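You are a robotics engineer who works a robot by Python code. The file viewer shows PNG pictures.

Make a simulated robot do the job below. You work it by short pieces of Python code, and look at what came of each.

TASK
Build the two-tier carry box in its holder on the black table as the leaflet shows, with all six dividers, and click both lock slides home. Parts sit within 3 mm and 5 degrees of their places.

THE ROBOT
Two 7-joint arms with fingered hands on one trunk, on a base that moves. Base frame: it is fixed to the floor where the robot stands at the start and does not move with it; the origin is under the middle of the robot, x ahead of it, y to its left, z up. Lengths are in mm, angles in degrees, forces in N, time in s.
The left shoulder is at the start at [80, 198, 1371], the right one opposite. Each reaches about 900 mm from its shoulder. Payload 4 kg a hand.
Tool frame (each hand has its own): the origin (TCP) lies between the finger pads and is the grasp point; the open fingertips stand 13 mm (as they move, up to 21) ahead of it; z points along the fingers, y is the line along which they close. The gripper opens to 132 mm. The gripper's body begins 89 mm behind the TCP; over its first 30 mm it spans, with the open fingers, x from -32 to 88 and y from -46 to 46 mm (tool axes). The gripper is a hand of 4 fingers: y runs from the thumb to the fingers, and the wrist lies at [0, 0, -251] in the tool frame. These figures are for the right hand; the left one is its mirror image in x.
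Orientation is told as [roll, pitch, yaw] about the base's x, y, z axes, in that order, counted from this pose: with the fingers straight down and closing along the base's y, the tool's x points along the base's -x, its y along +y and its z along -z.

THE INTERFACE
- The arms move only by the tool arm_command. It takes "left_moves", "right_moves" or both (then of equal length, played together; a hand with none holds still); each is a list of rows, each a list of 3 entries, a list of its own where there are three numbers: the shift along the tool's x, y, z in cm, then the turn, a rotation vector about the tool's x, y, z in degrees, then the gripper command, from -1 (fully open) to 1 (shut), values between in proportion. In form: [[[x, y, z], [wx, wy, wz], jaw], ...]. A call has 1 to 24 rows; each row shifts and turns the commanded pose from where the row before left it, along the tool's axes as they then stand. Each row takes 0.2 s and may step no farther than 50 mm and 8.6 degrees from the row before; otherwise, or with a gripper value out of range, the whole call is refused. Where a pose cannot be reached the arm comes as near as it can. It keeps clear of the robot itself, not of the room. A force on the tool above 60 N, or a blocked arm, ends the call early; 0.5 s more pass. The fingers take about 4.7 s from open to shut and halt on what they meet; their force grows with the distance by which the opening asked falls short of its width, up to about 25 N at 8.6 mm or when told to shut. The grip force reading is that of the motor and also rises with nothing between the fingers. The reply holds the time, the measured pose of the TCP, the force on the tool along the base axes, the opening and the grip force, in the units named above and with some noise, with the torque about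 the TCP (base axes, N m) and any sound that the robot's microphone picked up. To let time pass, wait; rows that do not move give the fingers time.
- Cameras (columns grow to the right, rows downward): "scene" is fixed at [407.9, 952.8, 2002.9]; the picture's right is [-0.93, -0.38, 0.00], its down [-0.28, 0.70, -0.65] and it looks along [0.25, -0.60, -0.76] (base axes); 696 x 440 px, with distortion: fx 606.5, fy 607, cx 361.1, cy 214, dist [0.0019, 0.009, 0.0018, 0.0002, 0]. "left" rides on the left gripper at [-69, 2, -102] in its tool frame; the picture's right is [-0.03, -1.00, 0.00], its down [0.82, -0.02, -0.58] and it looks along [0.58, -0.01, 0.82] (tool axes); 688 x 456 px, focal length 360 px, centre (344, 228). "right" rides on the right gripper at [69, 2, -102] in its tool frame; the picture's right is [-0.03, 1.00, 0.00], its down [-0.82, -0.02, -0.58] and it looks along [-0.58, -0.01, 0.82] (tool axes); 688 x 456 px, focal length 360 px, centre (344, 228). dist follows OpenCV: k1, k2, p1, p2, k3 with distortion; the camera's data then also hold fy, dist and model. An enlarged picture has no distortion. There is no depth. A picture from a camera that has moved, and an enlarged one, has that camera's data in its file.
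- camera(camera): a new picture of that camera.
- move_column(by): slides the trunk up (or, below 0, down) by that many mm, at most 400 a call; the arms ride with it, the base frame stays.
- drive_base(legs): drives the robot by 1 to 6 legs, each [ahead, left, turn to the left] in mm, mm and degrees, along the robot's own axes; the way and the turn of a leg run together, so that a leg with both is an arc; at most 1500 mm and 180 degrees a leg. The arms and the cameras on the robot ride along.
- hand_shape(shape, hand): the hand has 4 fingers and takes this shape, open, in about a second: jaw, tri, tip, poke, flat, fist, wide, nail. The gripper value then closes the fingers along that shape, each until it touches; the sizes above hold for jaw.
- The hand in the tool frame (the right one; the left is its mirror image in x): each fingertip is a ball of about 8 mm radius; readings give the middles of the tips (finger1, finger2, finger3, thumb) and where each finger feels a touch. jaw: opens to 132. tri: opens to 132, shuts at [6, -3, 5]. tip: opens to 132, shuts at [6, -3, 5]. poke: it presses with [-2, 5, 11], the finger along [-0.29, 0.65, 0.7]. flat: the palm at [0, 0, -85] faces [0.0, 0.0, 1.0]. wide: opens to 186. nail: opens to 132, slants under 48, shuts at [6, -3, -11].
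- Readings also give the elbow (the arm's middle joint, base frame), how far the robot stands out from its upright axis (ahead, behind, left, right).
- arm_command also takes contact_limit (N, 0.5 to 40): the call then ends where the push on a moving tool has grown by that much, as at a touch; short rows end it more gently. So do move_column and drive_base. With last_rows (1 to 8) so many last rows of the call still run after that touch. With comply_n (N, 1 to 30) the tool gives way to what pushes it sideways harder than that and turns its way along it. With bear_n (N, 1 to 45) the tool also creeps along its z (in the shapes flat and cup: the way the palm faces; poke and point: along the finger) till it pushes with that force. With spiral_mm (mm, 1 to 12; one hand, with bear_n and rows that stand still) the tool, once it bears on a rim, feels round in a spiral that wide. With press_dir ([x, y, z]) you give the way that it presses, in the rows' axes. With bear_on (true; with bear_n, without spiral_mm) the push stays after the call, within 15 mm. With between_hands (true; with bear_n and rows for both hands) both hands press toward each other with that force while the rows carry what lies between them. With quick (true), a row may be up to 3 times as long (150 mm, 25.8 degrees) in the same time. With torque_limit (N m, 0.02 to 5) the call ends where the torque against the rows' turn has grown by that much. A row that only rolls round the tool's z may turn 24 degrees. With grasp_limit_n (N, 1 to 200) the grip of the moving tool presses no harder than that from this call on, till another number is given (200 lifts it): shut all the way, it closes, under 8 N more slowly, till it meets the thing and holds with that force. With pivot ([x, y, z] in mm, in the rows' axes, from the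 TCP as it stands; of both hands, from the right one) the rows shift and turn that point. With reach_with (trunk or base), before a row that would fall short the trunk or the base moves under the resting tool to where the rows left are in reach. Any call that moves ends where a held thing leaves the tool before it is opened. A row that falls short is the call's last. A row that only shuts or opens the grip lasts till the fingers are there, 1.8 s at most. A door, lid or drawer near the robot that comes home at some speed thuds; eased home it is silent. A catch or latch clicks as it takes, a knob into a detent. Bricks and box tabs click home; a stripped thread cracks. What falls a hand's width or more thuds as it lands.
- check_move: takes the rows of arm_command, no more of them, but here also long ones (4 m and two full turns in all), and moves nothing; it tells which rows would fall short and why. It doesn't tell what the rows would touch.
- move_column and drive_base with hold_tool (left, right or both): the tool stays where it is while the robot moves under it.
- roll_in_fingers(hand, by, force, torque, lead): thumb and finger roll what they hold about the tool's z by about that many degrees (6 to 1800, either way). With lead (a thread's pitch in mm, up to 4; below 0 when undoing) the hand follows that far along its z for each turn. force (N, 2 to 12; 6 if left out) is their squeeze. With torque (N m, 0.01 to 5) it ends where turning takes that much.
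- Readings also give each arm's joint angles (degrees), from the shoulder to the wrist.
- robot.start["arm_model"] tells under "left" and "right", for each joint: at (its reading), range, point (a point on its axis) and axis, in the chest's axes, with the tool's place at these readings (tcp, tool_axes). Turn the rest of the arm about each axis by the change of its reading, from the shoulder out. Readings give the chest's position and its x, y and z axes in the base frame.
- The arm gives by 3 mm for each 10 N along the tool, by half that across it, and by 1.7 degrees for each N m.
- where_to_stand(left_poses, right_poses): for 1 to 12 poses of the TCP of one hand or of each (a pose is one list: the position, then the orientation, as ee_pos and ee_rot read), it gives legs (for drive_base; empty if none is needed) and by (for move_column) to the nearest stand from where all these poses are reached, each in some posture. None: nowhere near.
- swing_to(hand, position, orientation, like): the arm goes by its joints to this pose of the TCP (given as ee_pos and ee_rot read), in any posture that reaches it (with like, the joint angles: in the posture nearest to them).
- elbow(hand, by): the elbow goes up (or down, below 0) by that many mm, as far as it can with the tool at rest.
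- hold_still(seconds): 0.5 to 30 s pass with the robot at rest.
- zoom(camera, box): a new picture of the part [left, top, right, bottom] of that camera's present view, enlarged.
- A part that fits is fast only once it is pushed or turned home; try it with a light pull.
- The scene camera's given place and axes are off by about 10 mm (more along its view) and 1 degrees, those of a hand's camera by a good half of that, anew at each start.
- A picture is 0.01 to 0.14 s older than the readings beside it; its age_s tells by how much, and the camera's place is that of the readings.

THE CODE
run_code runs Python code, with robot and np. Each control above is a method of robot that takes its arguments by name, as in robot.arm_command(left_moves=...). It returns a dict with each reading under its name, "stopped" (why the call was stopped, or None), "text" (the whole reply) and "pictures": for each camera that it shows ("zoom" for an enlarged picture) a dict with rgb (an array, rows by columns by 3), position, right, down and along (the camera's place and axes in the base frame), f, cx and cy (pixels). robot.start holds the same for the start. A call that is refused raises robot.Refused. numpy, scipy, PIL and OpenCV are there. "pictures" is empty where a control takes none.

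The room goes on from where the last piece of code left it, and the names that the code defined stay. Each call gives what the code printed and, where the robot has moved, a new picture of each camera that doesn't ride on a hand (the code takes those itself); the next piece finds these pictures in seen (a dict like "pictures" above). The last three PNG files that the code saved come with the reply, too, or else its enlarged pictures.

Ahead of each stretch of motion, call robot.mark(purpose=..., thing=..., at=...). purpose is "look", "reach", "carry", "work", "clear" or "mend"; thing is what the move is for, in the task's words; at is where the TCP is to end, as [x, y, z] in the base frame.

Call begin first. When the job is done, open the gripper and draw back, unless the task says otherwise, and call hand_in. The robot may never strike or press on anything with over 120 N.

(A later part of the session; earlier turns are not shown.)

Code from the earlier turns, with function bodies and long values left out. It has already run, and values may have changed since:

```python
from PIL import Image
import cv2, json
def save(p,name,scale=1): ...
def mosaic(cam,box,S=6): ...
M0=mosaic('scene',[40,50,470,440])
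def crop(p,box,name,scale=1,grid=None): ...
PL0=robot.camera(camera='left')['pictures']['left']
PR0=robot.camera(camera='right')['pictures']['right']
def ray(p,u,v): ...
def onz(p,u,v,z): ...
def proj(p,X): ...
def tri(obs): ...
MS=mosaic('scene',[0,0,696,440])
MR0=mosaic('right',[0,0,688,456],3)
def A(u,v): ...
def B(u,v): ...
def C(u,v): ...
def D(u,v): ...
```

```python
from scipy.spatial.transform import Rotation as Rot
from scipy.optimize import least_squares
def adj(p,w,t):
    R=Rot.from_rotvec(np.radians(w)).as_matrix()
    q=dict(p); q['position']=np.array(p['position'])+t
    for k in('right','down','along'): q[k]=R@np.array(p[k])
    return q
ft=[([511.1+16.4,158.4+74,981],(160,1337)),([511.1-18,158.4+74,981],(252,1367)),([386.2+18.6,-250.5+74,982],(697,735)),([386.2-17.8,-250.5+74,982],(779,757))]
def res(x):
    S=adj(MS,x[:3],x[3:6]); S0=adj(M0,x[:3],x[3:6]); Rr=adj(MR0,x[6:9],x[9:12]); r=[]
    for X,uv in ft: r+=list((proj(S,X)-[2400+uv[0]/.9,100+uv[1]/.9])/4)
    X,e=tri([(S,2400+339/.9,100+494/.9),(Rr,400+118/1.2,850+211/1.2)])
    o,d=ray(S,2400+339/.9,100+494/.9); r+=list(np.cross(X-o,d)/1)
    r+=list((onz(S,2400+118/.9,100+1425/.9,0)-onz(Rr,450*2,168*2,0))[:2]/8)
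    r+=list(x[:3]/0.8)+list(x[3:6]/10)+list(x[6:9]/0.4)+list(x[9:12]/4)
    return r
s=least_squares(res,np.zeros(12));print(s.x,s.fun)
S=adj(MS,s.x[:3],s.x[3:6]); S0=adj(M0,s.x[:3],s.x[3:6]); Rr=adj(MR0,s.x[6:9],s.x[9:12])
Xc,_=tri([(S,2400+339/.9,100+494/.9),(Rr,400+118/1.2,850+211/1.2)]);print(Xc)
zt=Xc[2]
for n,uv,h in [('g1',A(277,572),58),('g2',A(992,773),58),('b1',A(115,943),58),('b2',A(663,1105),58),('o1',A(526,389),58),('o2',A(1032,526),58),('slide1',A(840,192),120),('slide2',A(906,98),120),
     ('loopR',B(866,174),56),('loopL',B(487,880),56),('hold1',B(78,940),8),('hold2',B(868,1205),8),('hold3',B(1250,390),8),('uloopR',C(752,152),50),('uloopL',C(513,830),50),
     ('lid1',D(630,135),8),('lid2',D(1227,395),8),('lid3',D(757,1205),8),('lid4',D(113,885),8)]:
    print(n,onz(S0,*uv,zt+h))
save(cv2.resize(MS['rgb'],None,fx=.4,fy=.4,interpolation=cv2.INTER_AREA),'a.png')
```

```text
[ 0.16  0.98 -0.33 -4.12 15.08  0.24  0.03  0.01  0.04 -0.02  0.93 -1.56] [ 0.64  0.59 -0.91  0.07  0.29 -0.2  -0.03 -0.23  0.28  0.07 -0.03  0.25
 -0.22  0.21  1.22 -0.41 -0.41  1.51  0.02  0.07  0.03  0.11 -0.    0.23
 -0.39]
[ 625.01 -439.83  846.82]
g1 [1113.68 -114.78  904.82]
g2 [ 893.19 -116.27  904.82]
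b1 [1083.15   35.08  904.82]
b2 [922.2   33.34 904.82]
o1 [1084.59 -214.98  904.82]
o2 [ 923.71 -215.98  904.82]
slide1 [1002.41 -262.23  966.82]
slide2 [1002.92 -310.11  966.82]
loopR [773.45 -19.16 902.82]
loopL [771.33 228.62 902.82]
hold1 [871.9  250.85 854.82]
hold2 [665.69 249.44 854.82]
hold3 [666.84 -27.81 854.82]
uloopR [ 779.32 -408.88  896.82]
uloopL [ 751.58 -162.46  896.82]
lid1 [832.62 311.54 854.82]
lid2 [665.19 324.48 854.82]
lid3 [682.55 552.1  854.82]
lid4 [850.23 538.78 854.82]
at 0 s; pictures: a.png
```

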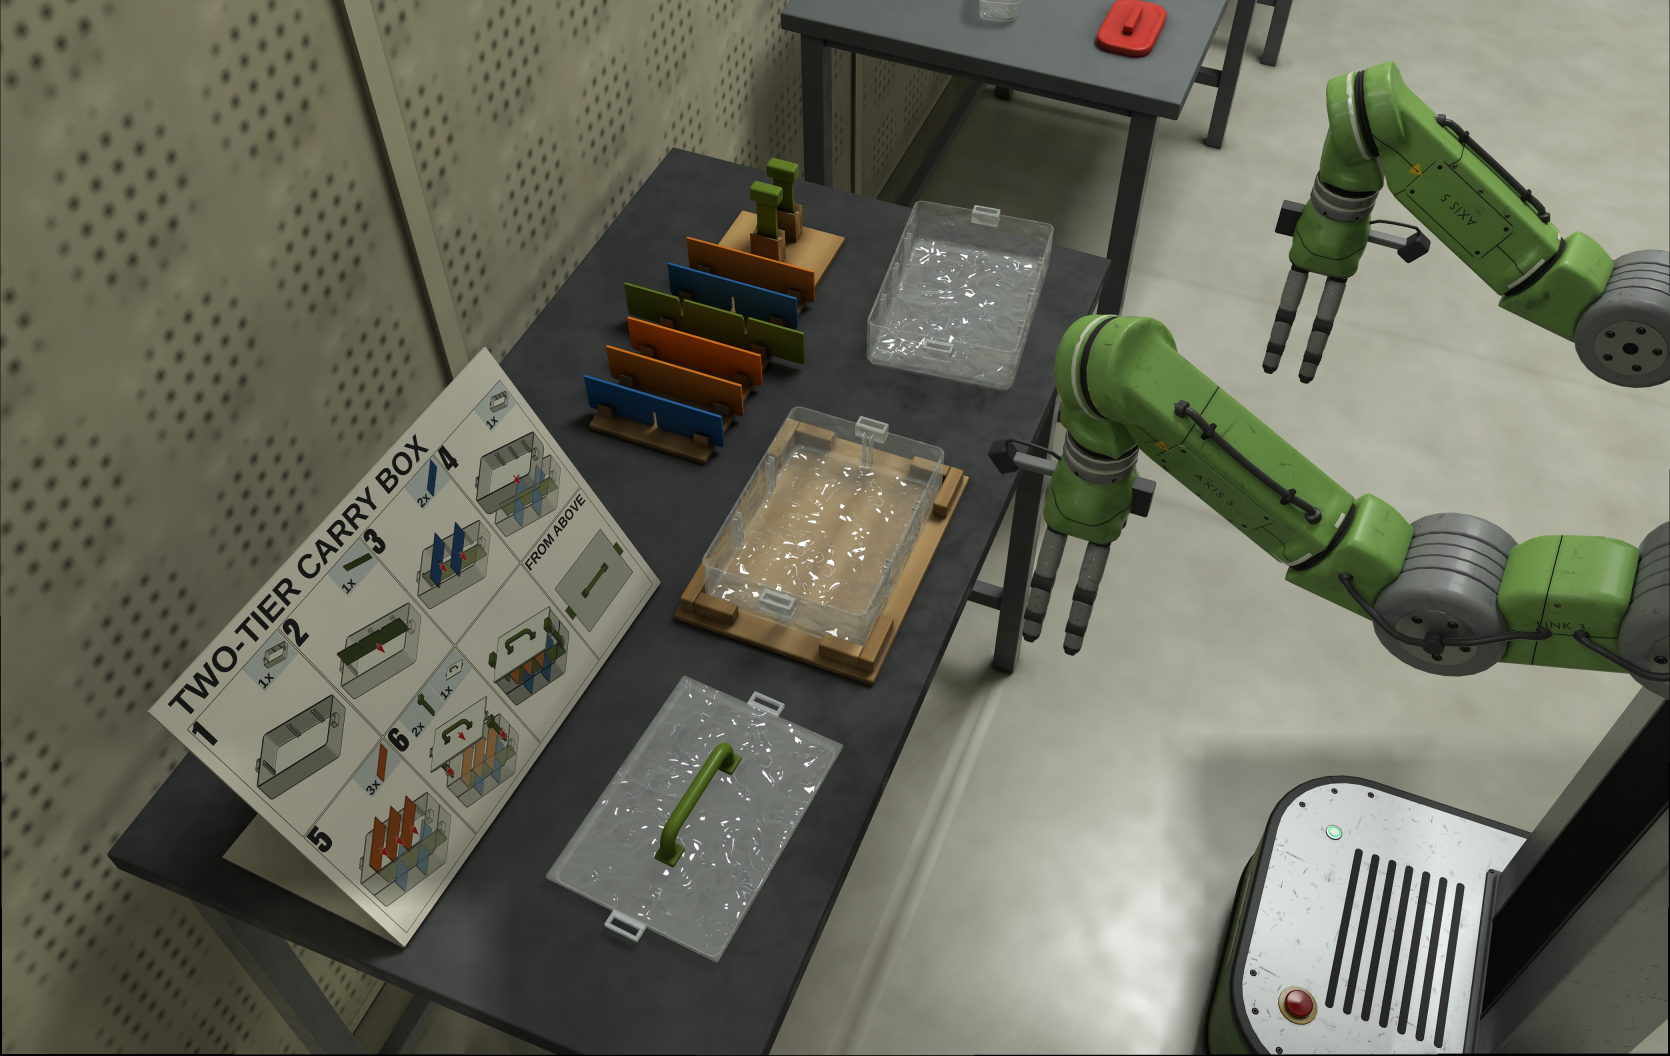

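```python
for uv in ((660,582),(404,946),(224,857),(108,855),(673,149)): print(onz(S,uv[0]/.4,uv[1]/.4,zt))
for z in (1000,1050,1100): print(onz(S,485/.4,347/.4,z),onz(S,149/.4,712/.4,z))
RP=[[1003,-115,895,0,0,0],[1003,35,895,0,0,0],[1003,35,1000,0,0,0],[1003,-310,1060,0,0,0],[772,105,895,0,0,90],[772,105,990,0,0,90],[772,160,950,0,0,0],[772,229,1090,0,0,0],[772,-19,1090,0,0,0],[778,-398,890,0,0,0],[778,-398,980,0,0,0]]
LP=[[757,431,880,0,0,90],[772,105,1020,0,0,90],[753,-175,890,0,0,0],[772,218,970,0,0,0]]
print(robot.where_to_stand(right_poses=RP))
print(robot.where_to_stand(right_poses=RP,left_poses=LP))
LP2=[[757,431,880,0,0,-90],[772,105,1020,0,0,-90],[753,-175,890,0,0,0],[772,218,970,0,0,0]]
print(robot.where_to_stand(right_poses=RP,left_poses=LP2))
```

```text
[907.71 215.21 846.82]
[930.46 634.86 846.82]
[1118.3   624.58  846.82]
[1211.33  660.46  846.82]
[1218.43 -432.75  846.82]
[1135.17  118.04 1000.  ] [1159.36  588.18 1000.  ]
[1098.72  160.4  1050.  ] [1121.7   607.11 1050.  ]
[1062.26  202.76 1100.  ] [1084.04  626.04 1100.  ]
{'stopped': None, 'text': 'legs: None\nby: None', 'legs': None, 'by': None, 'pictures': {}}
{'stopped': None, 'text': 'legs: None\nby: None', 'legs': None, 'by': None, 'pictures': {}}
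{'stopped': None, 'text': 'legs: None\nby: None', 'legs': None, 'by': None, 'pictures': {}}
at 0 s; pictures: scene
```

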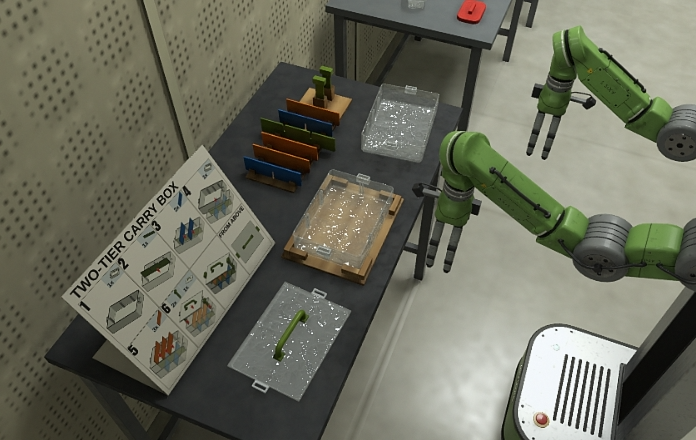

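```python
AM=robot.start['arm_model']
def rotm(a,deg):
    a=np.array(a,float);a=a/np.linalg.norm(a);t=np.radians(deg);K=np.array([[0,-a[2],a[1]],[a[2],0,-a[0]],[-a[1],a[0],0]])
    return np.eye(3)+np.sin(t)*K+(1-np.cos(t))*K@K
def fk(h,q,pts=False):
    m=AM[h];R=np.eye(3);t=np.zeros(3);P=[]
    for i in range(7):
        p=np.array(m['point'][i]);P.append(R@p+t);Ri=rotm(m['axis'][i],q[i]-m['at'][i]);t=t+R@(p-Ri@p);R=R@Ri
    out=(R@np.array(m['tcp'])+t,R@np.array(m['tool_axes']).T)
    return out+(np.array(P),) if pts else out
R0=np.diag([-1.,1,-1])
def rpy(r): return Rot.from_euler('xyz',r,degrees=True).as_matrix()@R0
def torpy(R): return Rot.from_matrix(R@R0.T).as_euler('xyz',degrees=True)
def ik(h,pos,r,chest,head=0,q0=None):
    m=AM[h];lo,hi=np.array(m['range']).T;Rc=rotm([0,0,1],head)
    pl=Rc.T@(np.array(pos)-chest);Rl=Rc.T@rpy(r)
    q0=np.clip(np.array(m['at']) if q0 is None else q0,lo+.01,hi-.01)
    def f(q):
        p,R=fk(h,q);return np.r_[p-pl,np.degrees(Rot.from_matrix(R@Rl.T).as_rotvec())*4,(q-q0)*0.01]
    s=least_squares(f,q0,bounds=(lo,hi),max_nfev=60)
    return s.x,np.linalg.norm(s.fun[:6])
# reach map: radial distance vs height (chest frame), right arm
import time;t0=time.time()
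for dz in (-200,-250,-300,-350,-400,-450,-500,-550):
    row=[]
    for rad in (200,250,300,350,400,450,500,550,600,625,650):
        q,e=ik('right',[77.5+rad,-197.3,dz],[0,0,0],np.zeros(3)); row.append('%5.0f'%e)
    print(dz,' '.join(row))
print(time.time()-t0)
for P in RP: 
    r=robot.where_to_stand(right_poses=[P]);print(P,r['legs'],r['by'])
```

```text
-200   104    86    85    83    68    27     0     0     0     0     3
-250    74    56    55    52    37     4     0     0     0     0     2
-300    43    24    25    20     4     0     0     0     0     0     3
-350    11     0     0     0     0     0     0     0     0     0     7
-400     0     0     0     0     0     0     0     0     0     0    14
-450     0     0     0     0     0     0     0     0     0     6    23
-500     0     0     0     0     0     0     0     0     2    18    35
-550     0     0     0     0     0     0     0     0    17    33    50
2.782378911972046
[1003, -115, 895, 0, 0, 0] [[450.0, 0.0, 0.0]] -100.0
[1003, 35, 895, 0, 0, 0] [[450.0, 75.0, 0.0]] -100.0
[1003, 35, 1000, 0, 0, 0] [[450.0, 75.0, 0.0]] 0.0
[1003, -310, 1060, 0, 0, 0] [[450.0, 0.0, 0.0]] 0.0
[772, 105, 895, 0, 0, 90] [[300.0, 75.0, 0.0]] 0.0
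[772, 105, 990, 0, 0, 90] [[225.0, 150.0, 0.0]] 0.0
[772, 160, 950, 0, 0, 0] [[225.0, 225.0, 0.0]] 0.0
[772, 229, 1090, 0, 0, 0] [[225.0, 225.0, 0.0]] 0.0
[772, -19, 1090, 0, 0, 0] [[225.0, 0.0, 0.0]] 0.0
[778, -398, 890, 0, 0, 0] [[225.0, -75.0, 0.0]] -100.0
[778, -398, 980, 0, 0, 0] [[225.0, -75.0, 0.0]] 0.0
at 0 s; pictures: scene
```

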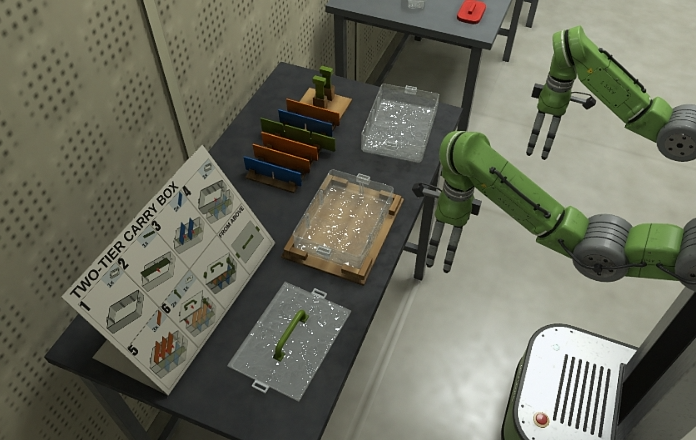

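```python
r=robot.camera(camera='right');print(r.keys());print(r['text'])
for i in range(4):
    r=robot.camera(camera='right');p=r['pictures']['right'];print(p['position'],np.round(p['along'],4).tolist(),r.get('right_ee_pos'))
for i in range(2):
    r=robot.zoom(camera='right',box=[0,0,200,200]);p=r['pictures']['zoom'];print(p['position'],np.round(p['along'],4).tolist(),r.get('right_ee_pos'))
ST=dict(robot.start)
from scipy.interpolate import PchipInterpolator
def pose(h): return np.array(ST[h+'_ee_pos'],float),rpy(ST[h+'_ee_rot'])
def rows_from(p,R,seq):
    rows=[]
    for p2,R2,g in seq:
        rows.append([[float(v) for v in R.T@(p2-p)/10],[float(v) for v in np.degrees(Rot.from_matrix(R.T@R2).as_rotvec())],float(np.clip(g,-1,1))]);p,R=p2,R2
    return rows
def path(h,pts,r,g0,g1=None,n=None,step=35,rstep=7,blend=30,rspan=(0,1),gspan=(0,1),start=None):
    p,R=start or pose(h);g1=g0 if g1 is None else g1
    W=[p]+[np.array(x,float) for x in pts];Q=[W[0]]
    for i in range(1,len(W)-1):
        a=W[i-1]-W[i];b=W[i+1]-W[i];la,lb=np.linalg.norm(a),np.linalg.norm(b)
        pa=W[i]+a/la*min(blend,la*.5);pb=W[i]+b/lb*min(blend,lb*.5)
        Q+=[(1-t)**2*pa+2*t*(1-t)*W[i]+t*t*pb for t in np.linspace(0,1,9)]
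    Q=np.array(Q+[W[-1]]);s=np.r_[0,np.cumsum(np.linalg.norm(np.diff(Q,axis=0),axis=1)+1e-9)]
    R1=R if r is None else (rpy(r) if np.ndim(r)==1 else r)
    w=Rot.from_matrix(R1@R.T).as_rotvec();ang=np.degrees(np.linalg.norm(w))
    if n is None: n=int(max(1,np.ceil(s[-1]/step),np.ceil(ang/rstep/(rspan[1]-rspan[0]))))
    seq=[]
    for k in range(1,n+1):
        t=k/n; 
        if n>3: t=0.7*t+0.3*(3*t*t-2*t**3)
        tr=np.clip((t-rspan[0])/(rspan[1]-rspan[0]),0,1);tg=np.clip((k/n-gspan[0])/(gspan[1]-gspan[0]),0,1)
        seq.append((np.array([np.interp(t*s[-1],s,Q[:,j]) for j in range(3)]),Rot.from_rotvec(w*tr).as_matrix()@R,g0+(g1-g0)*tg))
    return rows_from(p,R,seq)
def upd(r,h='right',show=True):
    ST.update({k:v for k,v in r.items() if k!='pictures'})
    if show:
        print('t',r.get('time'),'stopped:',r['stopped'],'|',h,r.get(h+'_ee_pos'),r.get(h+'_ee_rot'),'F',r.get(h+'_force'),'T',r.get(h+'_wrist_torque'),'open',r.get(h+'_opening'),'grip',r.get(h+'_finger_force'))
        ex={k:v for k,v in r.items() if k not in robot.start}
        if ex: print('   ',ex)
    return r
lr=path('left',[[380,400,995],[130,490,1000]],[0,0,90],-1)
print(len(lr));print(robot.check_move(left_moves=lr)['text'])
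for tgt,rr in (([772-410,229-60,1030],[0,0,0]),([772-410,105-60,895],[0,0,90]),([1003-410,35-60,895],[0,0,0])):
    print(ik('right',tgt,rr,np.array([2.7,0,1371.7])))
```

```text
dict_keys(['stopped', 'text', 'taken', 'pictures'])
taken
[ 315.  -247.9 1087.8] [0.5767, -0.0131, -0.8169] None
[ 315.  -247.9 1087.8] [0.5767, -0.0131, -0.8169] None
[ 315.  -247.9 1087.8] [0.5767, -0.0131, -0.8169] None
[ 315.  -247.9 1087.8] [0.5767, -0.0131, -0.8169] None
[ 315.  -247.9 1087.8] [0.5767, -0.0131, -0.8169] None
[ 315.  -247.9 1087.8] [0.5767, -0.0131, -0.8169] None
16
every row is in reach
left fingertips at the last pose, as now bent (base frame): [[54.0, 508.0, 997.0], [54.0, 472.0, 997.0], [202.0, 472.0, 996.0], [202.0, 508.0, 996.0]]
(array([-52.43,   2.59,  63.59,  51.84, 105.79, 164.  ,  68.17]), np.float64(0.003694083779254782))
(array([-40.74, -20.3 ,  55.41,  70.63, 130.27, 134.18,  -9.04]), np.float64(0.0018245547026085837))
(array([-18.58,  27.86,  24.38,  43.8 , 140.02, 118.44,  68.57]), np.float64(0.008324127419196557))
at 0 s; pictures: scene, 118_zoom.png, 119_zoom.png
```

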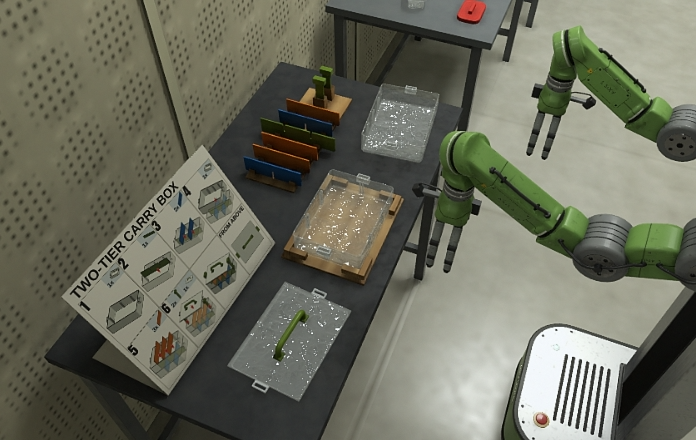

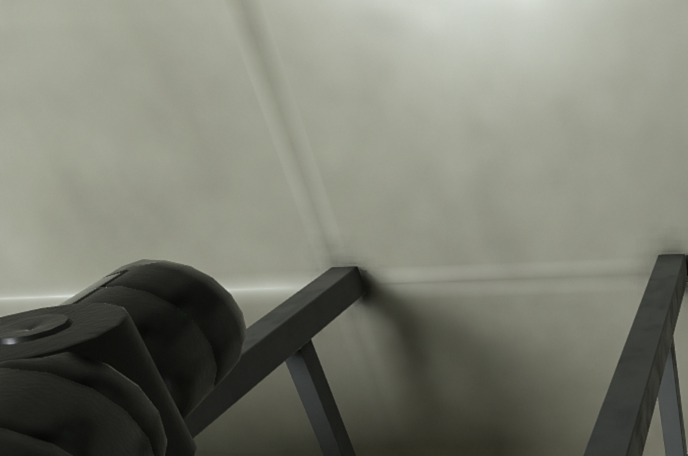

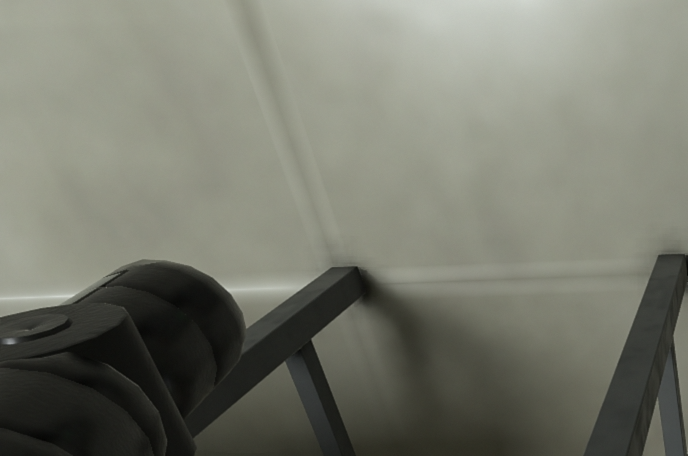

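```python
robot.mark(purpose='clear',thing='leaflet',at=[130,490,1000])
r=upd(robot.arm_command(left_moves=lr),'left')
print(r['text'])
print({k:{a:b for a,b in v.items() if a!='rgb'} for k,v in r['pictures'].items()})
LOG=[]
def snap(name,cam='right',S=3,box=None):
    m=mosaic(cam,box or ([0,0,688,456] if cam!='scene' else [0,0,696,440]),S)
    m['cam']=cam; m['st']={k:v for k,v in ST.items() if k not in('pictures','arm_model','text')}; V[name]=m; return m
V={}
for n,m,c in (('S0',MS,'scene'),('M0',M0,'scene'),('R0',MR0,'right')):
    m['cam']=c; m['st']={k:v for k,v in robot.start.items() if k not in('pictures','arm_model','text')};V[n]=m
save(robot.camera(camera='left')['pictures']['left'],'a.png')
```

```text
t 3.7 stopped: None | left [127.6, 489.7, 1000.9] [-0.1, -0.2, 90.2] F [0.0, 1.0, -1.2] T [-0.03, 0.04, 0.02] open 131.7 grip 0.0
    {"left joints allow a turn about the tool's z of": [30.0, -320.0]}
time: 3.7
left_ee_pos: [127.6, 489.7, 1000.9]
left_ee_rot: [-0.1, -0.2, 90.2]
left_force: [0.0, 1.0, -1.2]
left_wrist_torque: [-0.03, 0.04, 0.02]
left_opening: 131.7
left_finger_force: 0.0
left_shape: jaw
left_fingertips: [[-16.4, 74.1, 5.1], [18.0, 74.3, 5.2], [18.0, -73.9, 4.6], [-18.5, -73.0, 5.0]]
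left_joint angles: [81.0, -45.2, 81.0, 82.2, 107.1, 162.7, -153.9]
left_elbow: [81.1, 205.6, 1141.0]
right_ee_pos: [384.1, -248.6, 987.7]
right_ee_rot: [0.0, 0.1, 0.0]
right_force: [0.5, -0.5, -0.5]
right_wrist_torque: [0.0, -0.02, -0.02]
right_opening: 132.1
right_finger_force: 0.0
right_shape: jaw
right_fingertips: [[17.8, 74.5, 5.3], [-18.6, 73.9, 5.0], [-17.7, -74.2, 4.9], [18.2, -74.0, 5.5]]
right_joint angles: [9.8, -38.1, 73.3, 83.0, 104.9, 164.9, 5.1]
right_elbow: [99.8, -202.9, 1126.9]
left joints allow a turn about the tool's z of: [30.0, -320.0]
trunk travel left (down, up): [-781.0, 59.0]
robot x, y, heading: [-0.5, 1.8, 0.3]
stands out: [434.0, 275.0, 584.0, 332.0]
chest position: [1.1, -0.3, 1374.2]
chest axes: [[1.0, 0.0, -0.0005], [0.0, 1.0, -0.0005], [0.0005, 0.0005, 1.0]]
{}
at 4 s; pictures: scene, a.png
```

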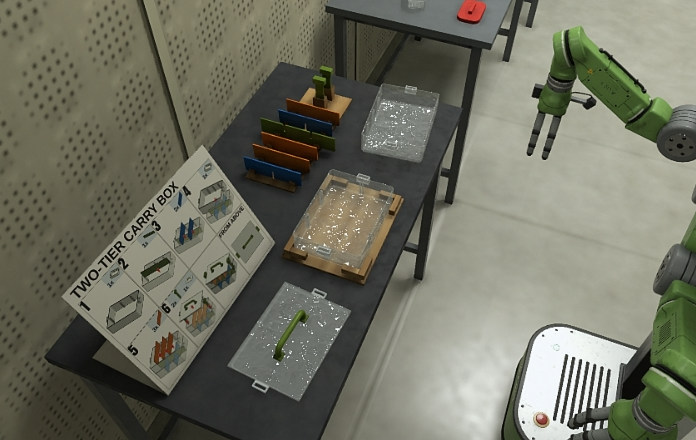

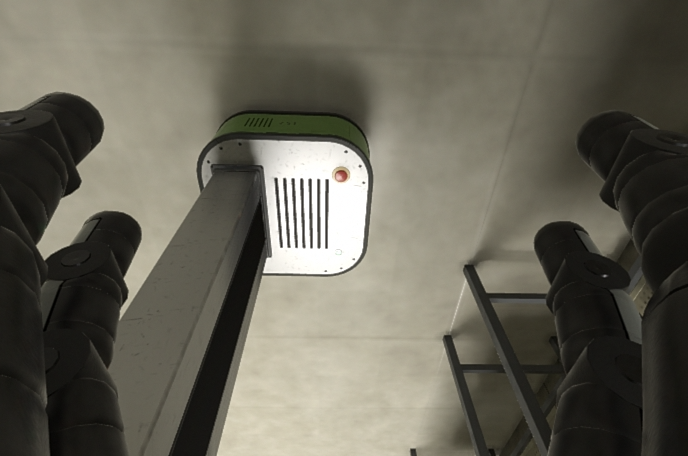

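```python
def campose(h='right'):
    p=robot.camera(camera=h)['pictures'][h]; return p
for h in('left','right'):
    p=campose(h);print(p['position'],np.round(p['along'],4).tolist(),np.round(p['right'],4).tolist())
snap('S1','scene',6,[500,0,696,440])
robot.mark(purpose='reach',thing='long green divider',at=[794,-189,988])
r=upd(robot.drive_base(legs=[[410,58,0]]))
print(r['text'])
for h in('left','right'):
    p=campose(h);print(p['position'],np.round(p['along'],4).tolist(),np.round(p['right'],4).tolist())
snap('S2','scene',6);m=snap('R2');crop(m,[0,0,2064,1368],'a.png',0.8,100)
```

```text
[ 124.3  558.7 1101.2] [0.0171, -0.5746, -0.8182] [0.9996, 0.0269, 0.002]
[ 314.5 -247.7 1088.8] [0.5764, -0.0147, -0.817] [0.0253, 0.9997, -0.0001]
t 6.6 stopped: None | right [793.5, -185.1, 988.0] [0.1, 0.0, 0.5] F [1.3, -0.2, -0.2] T [0.0, 0.0, 0.01] open 132.1 grip 0.1
time: 6.6
left_ee_pos: [531.2, 551.1, 1001.2]
left_ee_rot: [0.0, -0.3, 90.3]
left_force: [-0.4, 0.4, 0.7]
left_wrist_torque: [-0.03, 0.01, -0.01]
left_opening: 131.7
left_finger_force: 0.0
left_shape: jaw
left_fingertips: [[-16.4, 74.1, 5.1], [18.0, 74.3, 5.2], [18.0, -73.9, 4.6], [-18.5, -73.0, 5.0]]
left_joint angles: [80.8, -45.2, 80.9, 82.3, 107.0, 162.5, -153.8]
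left_elbow: [490.9, 266.8, 1140.9]
right_ee_pos: [793.5, -185.1, 988.0]
right_ee_rot: [0.1, 0.0, 0.5]
right_force: [1.3, -0.2, -0.2]
right_wrist_torque: [0.0, 0.0, 0.01]
right_opening: 132.1
right_finger_force: 0.1
right_shape: jaw
right_fingertips: [[17.8, 74.5, 5.3], [-18.6, 73.9, 5.0], [-17.7, -74.2, 4.9], [18.2, -74.0, 5.5]]
right_joint angles: [9.8, -38.2, 73.3, 83.1, 104.9, 164.9, 5.1]
right_elbow: [512.9, -140.3, 1127.5]
trunk travel left (down, up): [-784.0, 56.0]
robot x, y, heading: [409.1, 57.1, 0.3]
stands out: [432.0, 275.0, 583.0, 333.0]
chest position: [408.6, 60.8, 1374.1]
chest axes: [[1.0, 0.0081, 0.0011], [-0.0081, 1.0, 0.0], [-0.0011, 0.0, 1.0]]
[ 528.6  620.2 1102.8] [0.0198, -0.5736, -0.8189] [0.9994, 0.0347, -0.0002]
[ 726.  -183.1 1087.9] [0.5778, -0.0085, -0.8161] [0.0155, 0.9998, 0.0005]
at 7 s; pictures: scene, a.png
```

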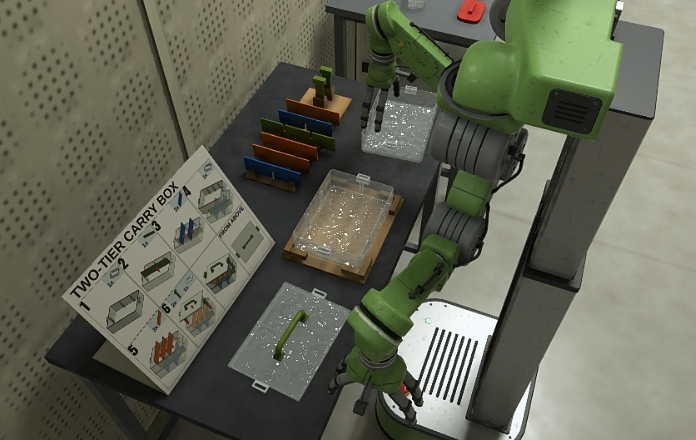

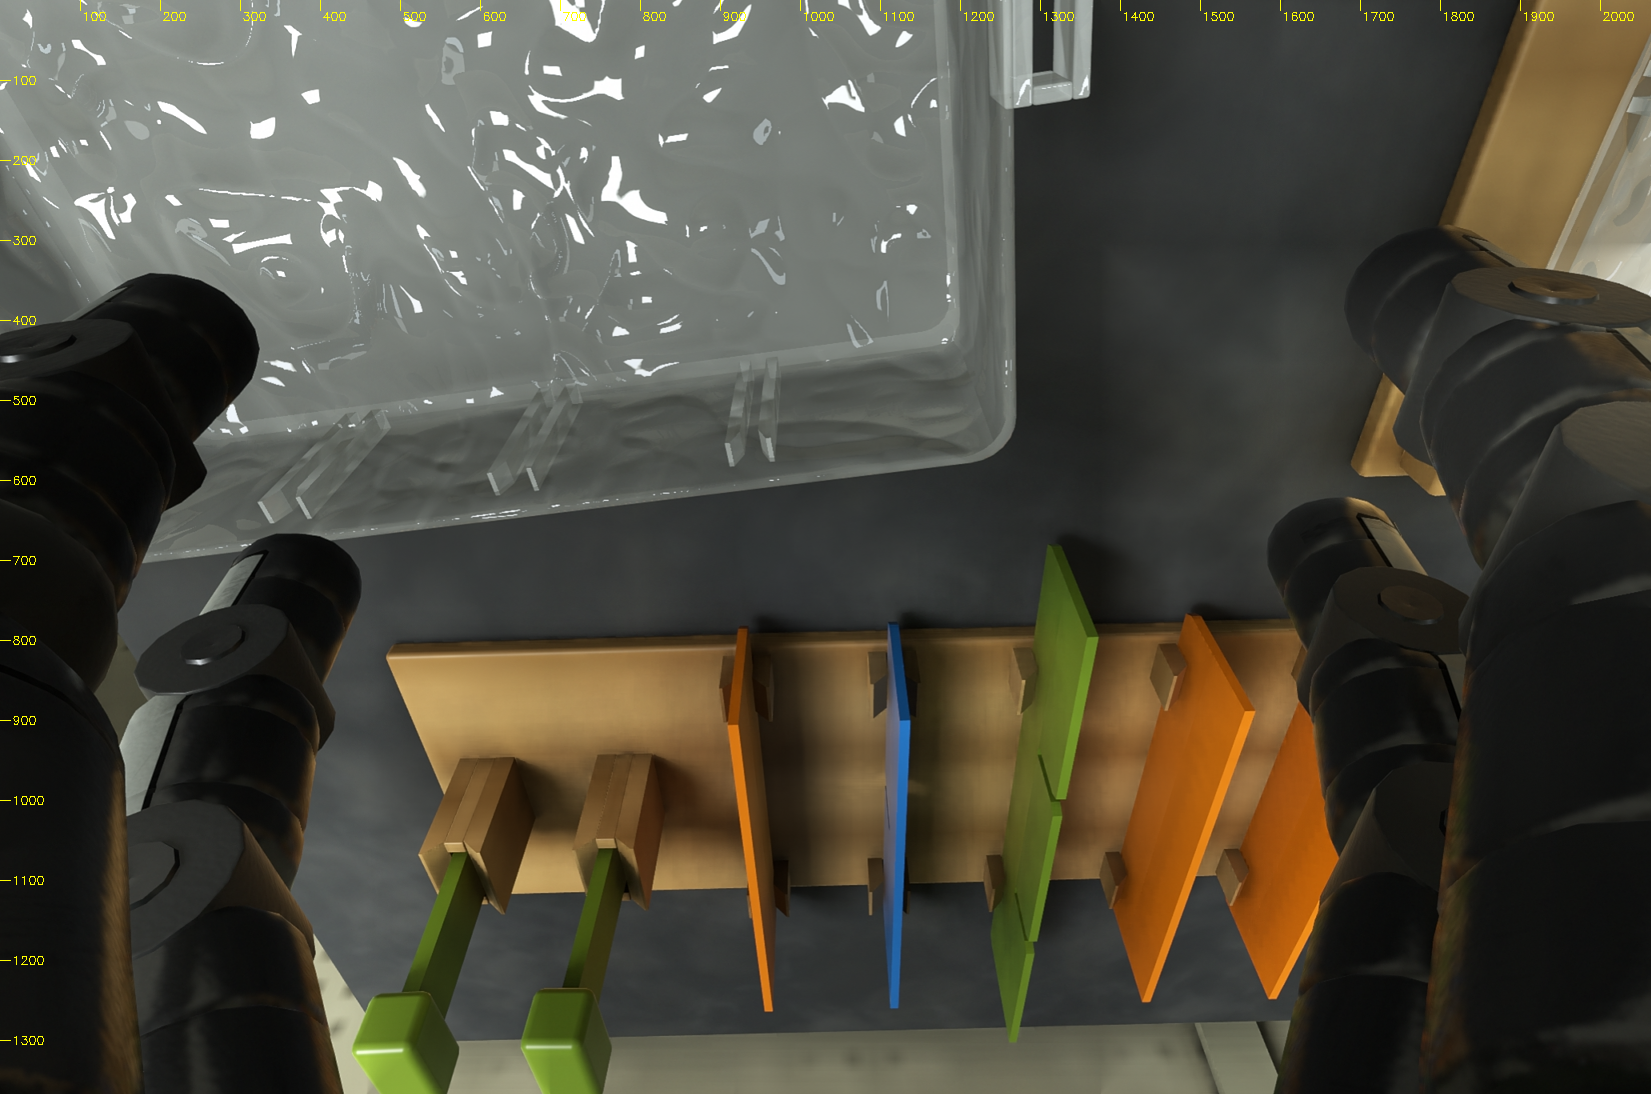

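```python
crop(V['R2'],[850,650,1750,1350],'a.png',2,100)
crop(V['R2'],[400,750,900,1368],'b.png',2,100)
crop(V['S2'],[2100,300,2700,900],'c.png',2,100)
```

```text
at 7 s; pictures: a.png, b.png, c.png
```

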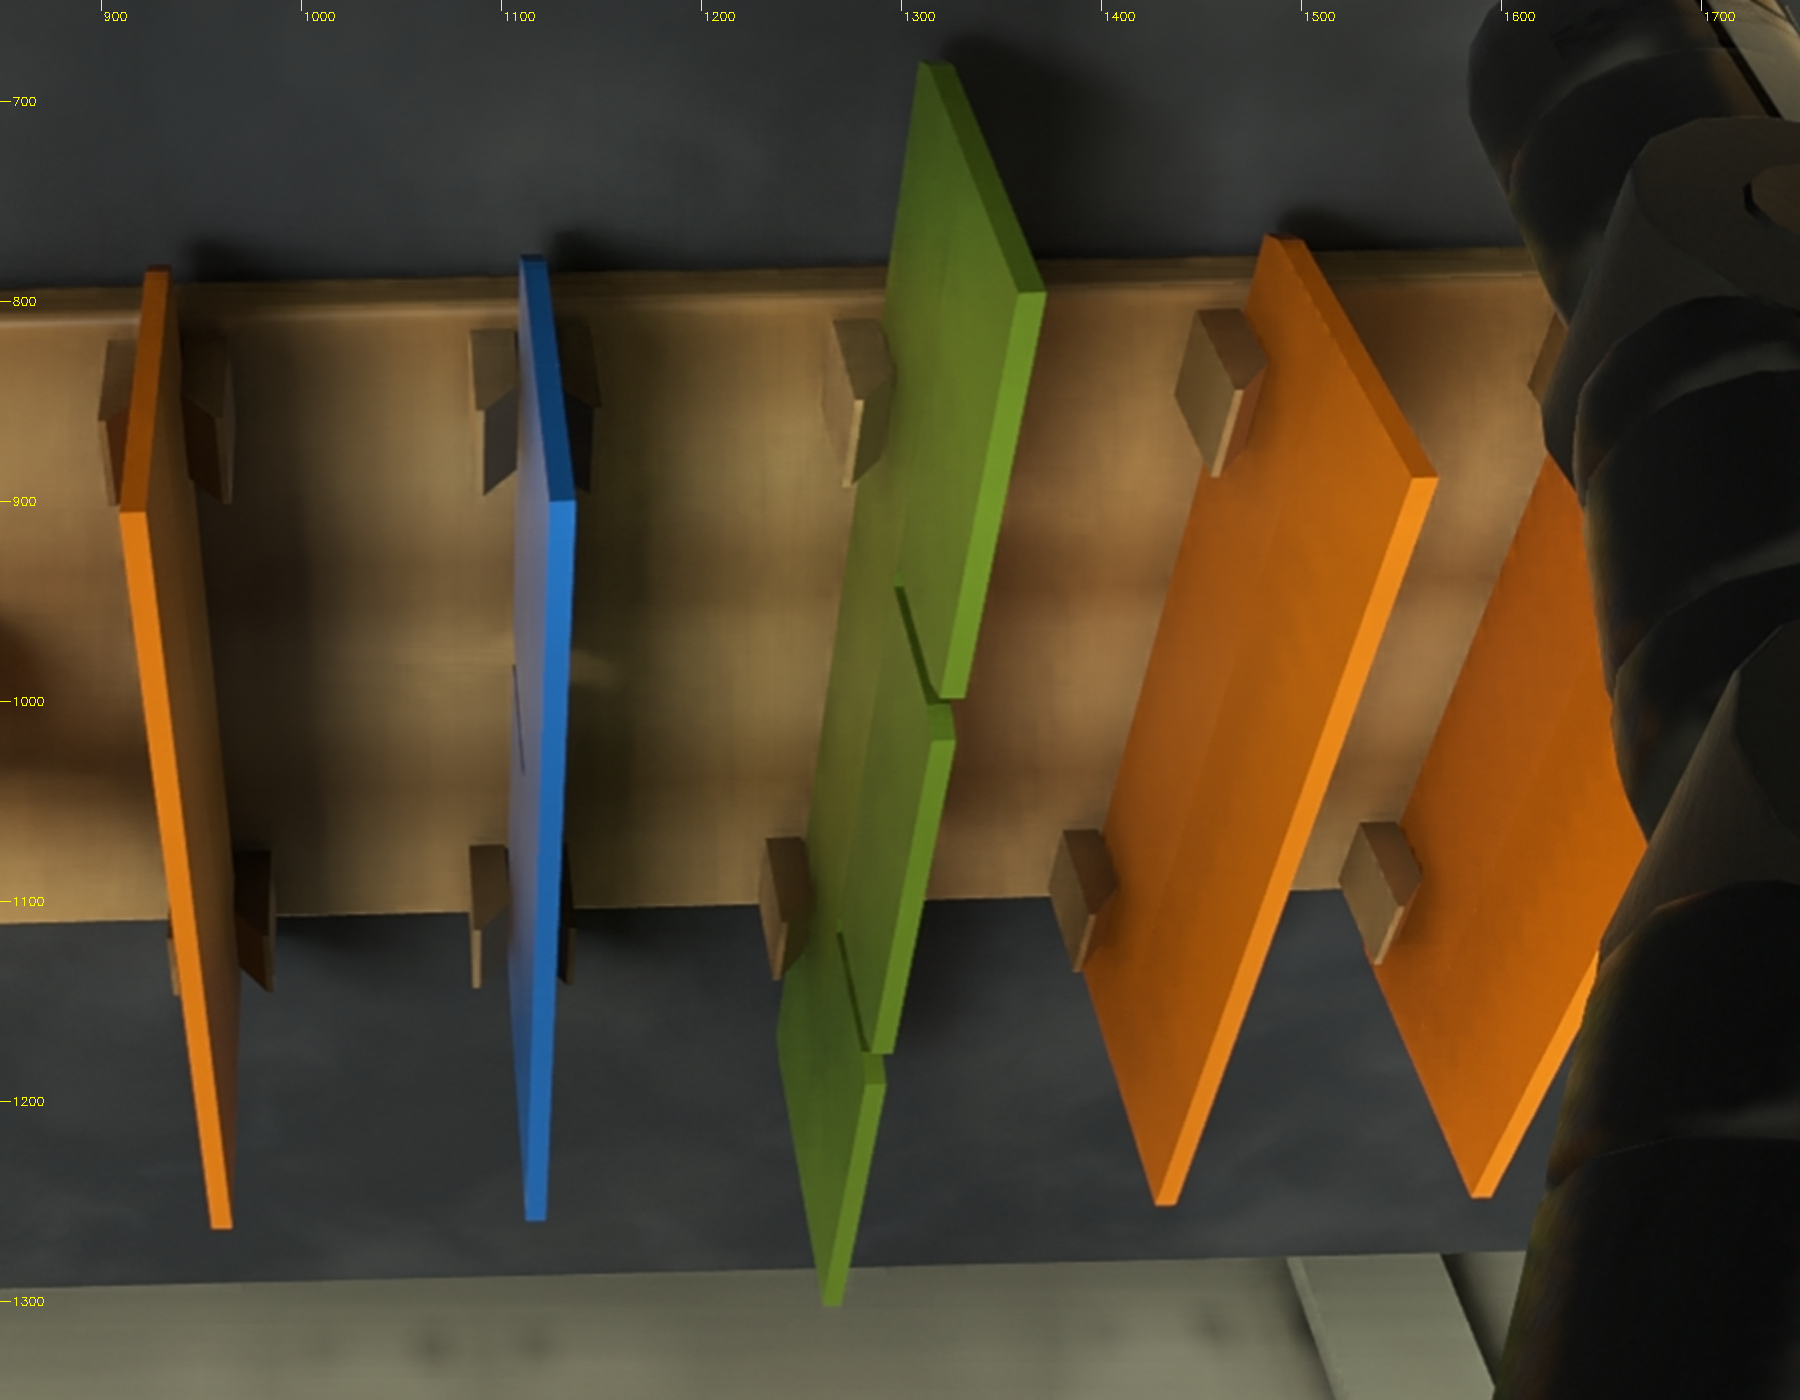

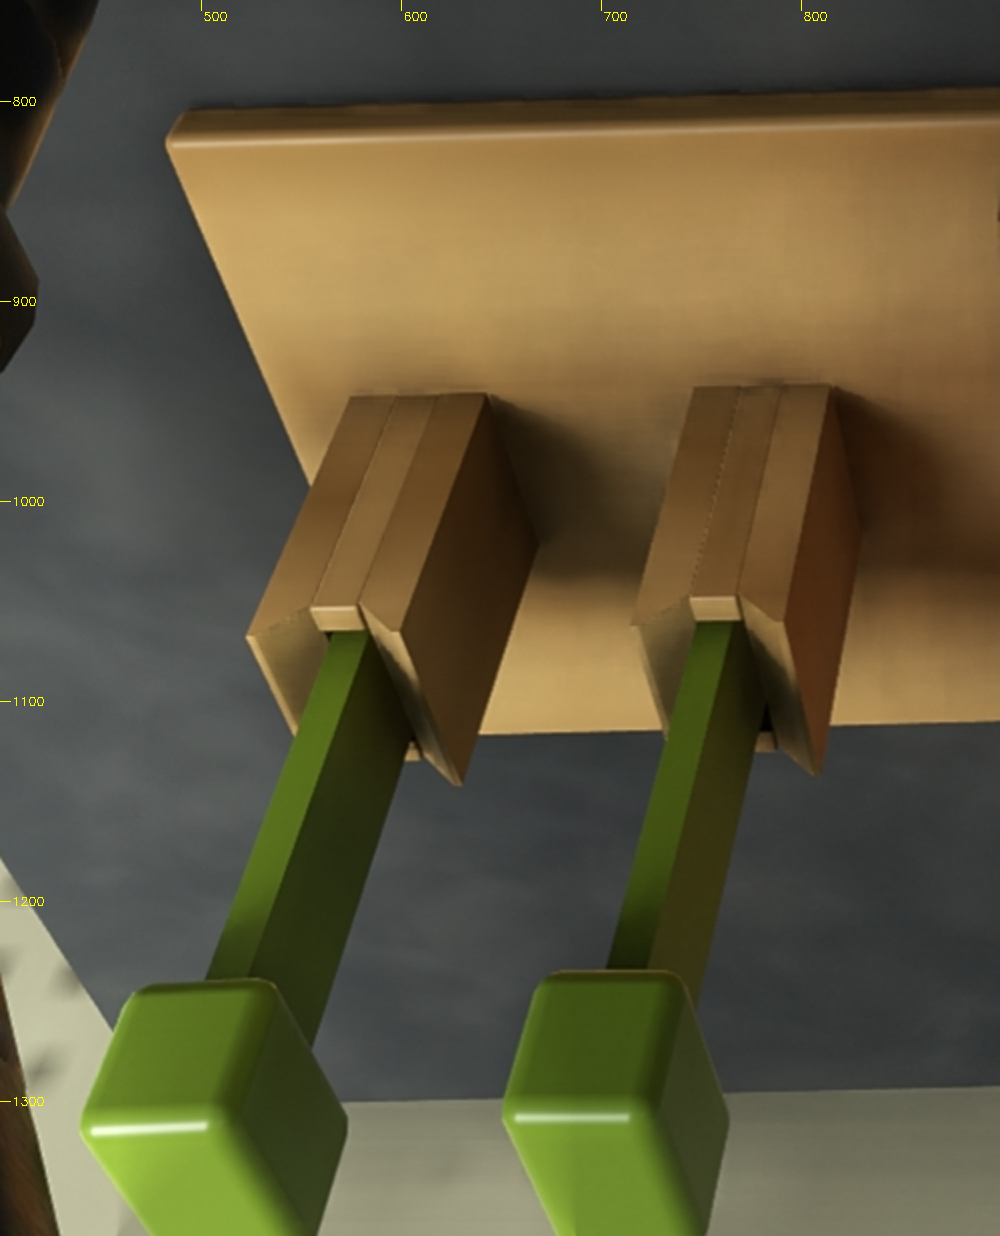

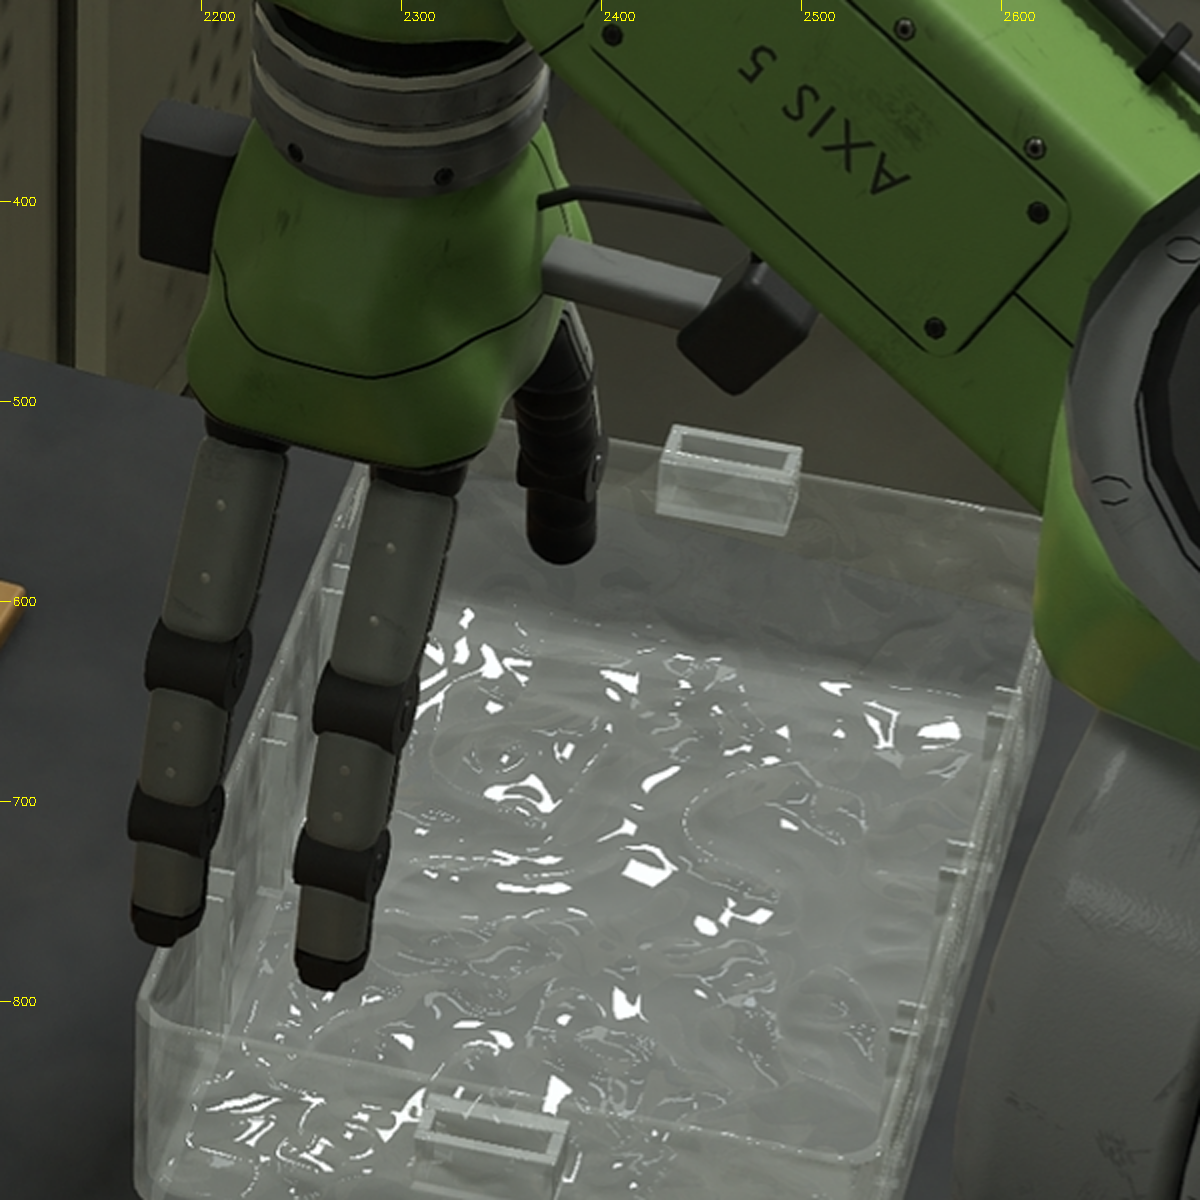

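```python
OBS={}
def ob(view,org,sc,**kw):
    for n,(u,v) in kw.items(): OBS[(view,n)]=np.array([org[0]+(u+.5)/sc-.5,org[1]+(v+.5)/sc-.5])
def patches(keys,name,half=20,sc=6,cols=6,gain=1):
    T=[]
    for k in keys:
        u,v=OBS[k];Mx=np.array([[sc,0,half*sc-u*sc],[0,sc,half*sc-v*sc]])
        t=cv2.warpAffine(V[k[0]]['rgb'],Mx,(2*half*sc,2*half*sc),flags=cv2.INTER_CUBIC).astype(np.float32)
        lo,hi=np.percentile(t,[0.5,99.5]);t=np.clip((t-lo)/(hi-lo+1e-6)*230+10,0,255).astype(np.uint8)
        c=half*sc
        for a,b in(((c-12,c),(c-4,c)),((c+4,c),(c+12,c)),((c,c-12),(c,c-4)),((c,c+4),(c,c+12))): cv2.line(t,a,b,(255,0,255),1)
        cv2.putText(t,k[0]+' '+k[1],(3,14),0,.5,(255,255,0),1);t[0]=255;t[:,0]=255;T.append(t)
    while len(T)%cols: T.append(np.zeros_like(T[0]))
    Image.fromarray(np.vstack([np.hstack(T[i:i+cols]) for i in range(0,len(T),cols)])).save(name)
ob('R2',(850,650),2,d5n=(133,512),d5f=(222,1228),d4n=(563,501),d4f=(535,1220),d3n=(1032,292),d3f=(832,1305),d2n=(1425,478),d2f=(1165,1204),d1f=(1481,1197),n1a=(953,698),n1b=(944,741),n2a=(882,1053),n2b=(876,1084))
ob('M0',(1150,50),1.6,d5n=(1032,527),d5f=(525,389),d4n=(963,634),d4f=(449,492),d3n=(991,774),d3f=(276,572),d2n=(819,862),d2f=(288,709),d1n=(741,982),d1f=(202,824),d0n=(662,1107),d0f=(114,943),n1a=(772,712),n1b=(746,705),n2a=(514,639),n2b=(489,632))
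ob('R2',(400,750),2,h2a=(247,637),h2b=(402,632),h2c=(461,785),h1a=(633,625),h1b=(786,621),h1c=(820,774))
ob('M0',(1150,50),1.6,h2a=(984,262),h2b=(958,299),h1a=(915,364),h1b=(887,403),h1c=(778,374))
ob('S0',(2400,100),.9,tc=(339,494)); ob('R0',(400,850),1.2,tc=(118,211))
patches([k for k in OBS if k[0] in('M0','S0')],'a.png',15,8)
patches([k for k in OBS if k[0] in('R2','R0')],'b.png',15,8)
crop(V['R2'],[250,0,1400,720],'c.png',1.6,100)
```

```text
at 7 s; pictures: a.png, b.png, c.png
```

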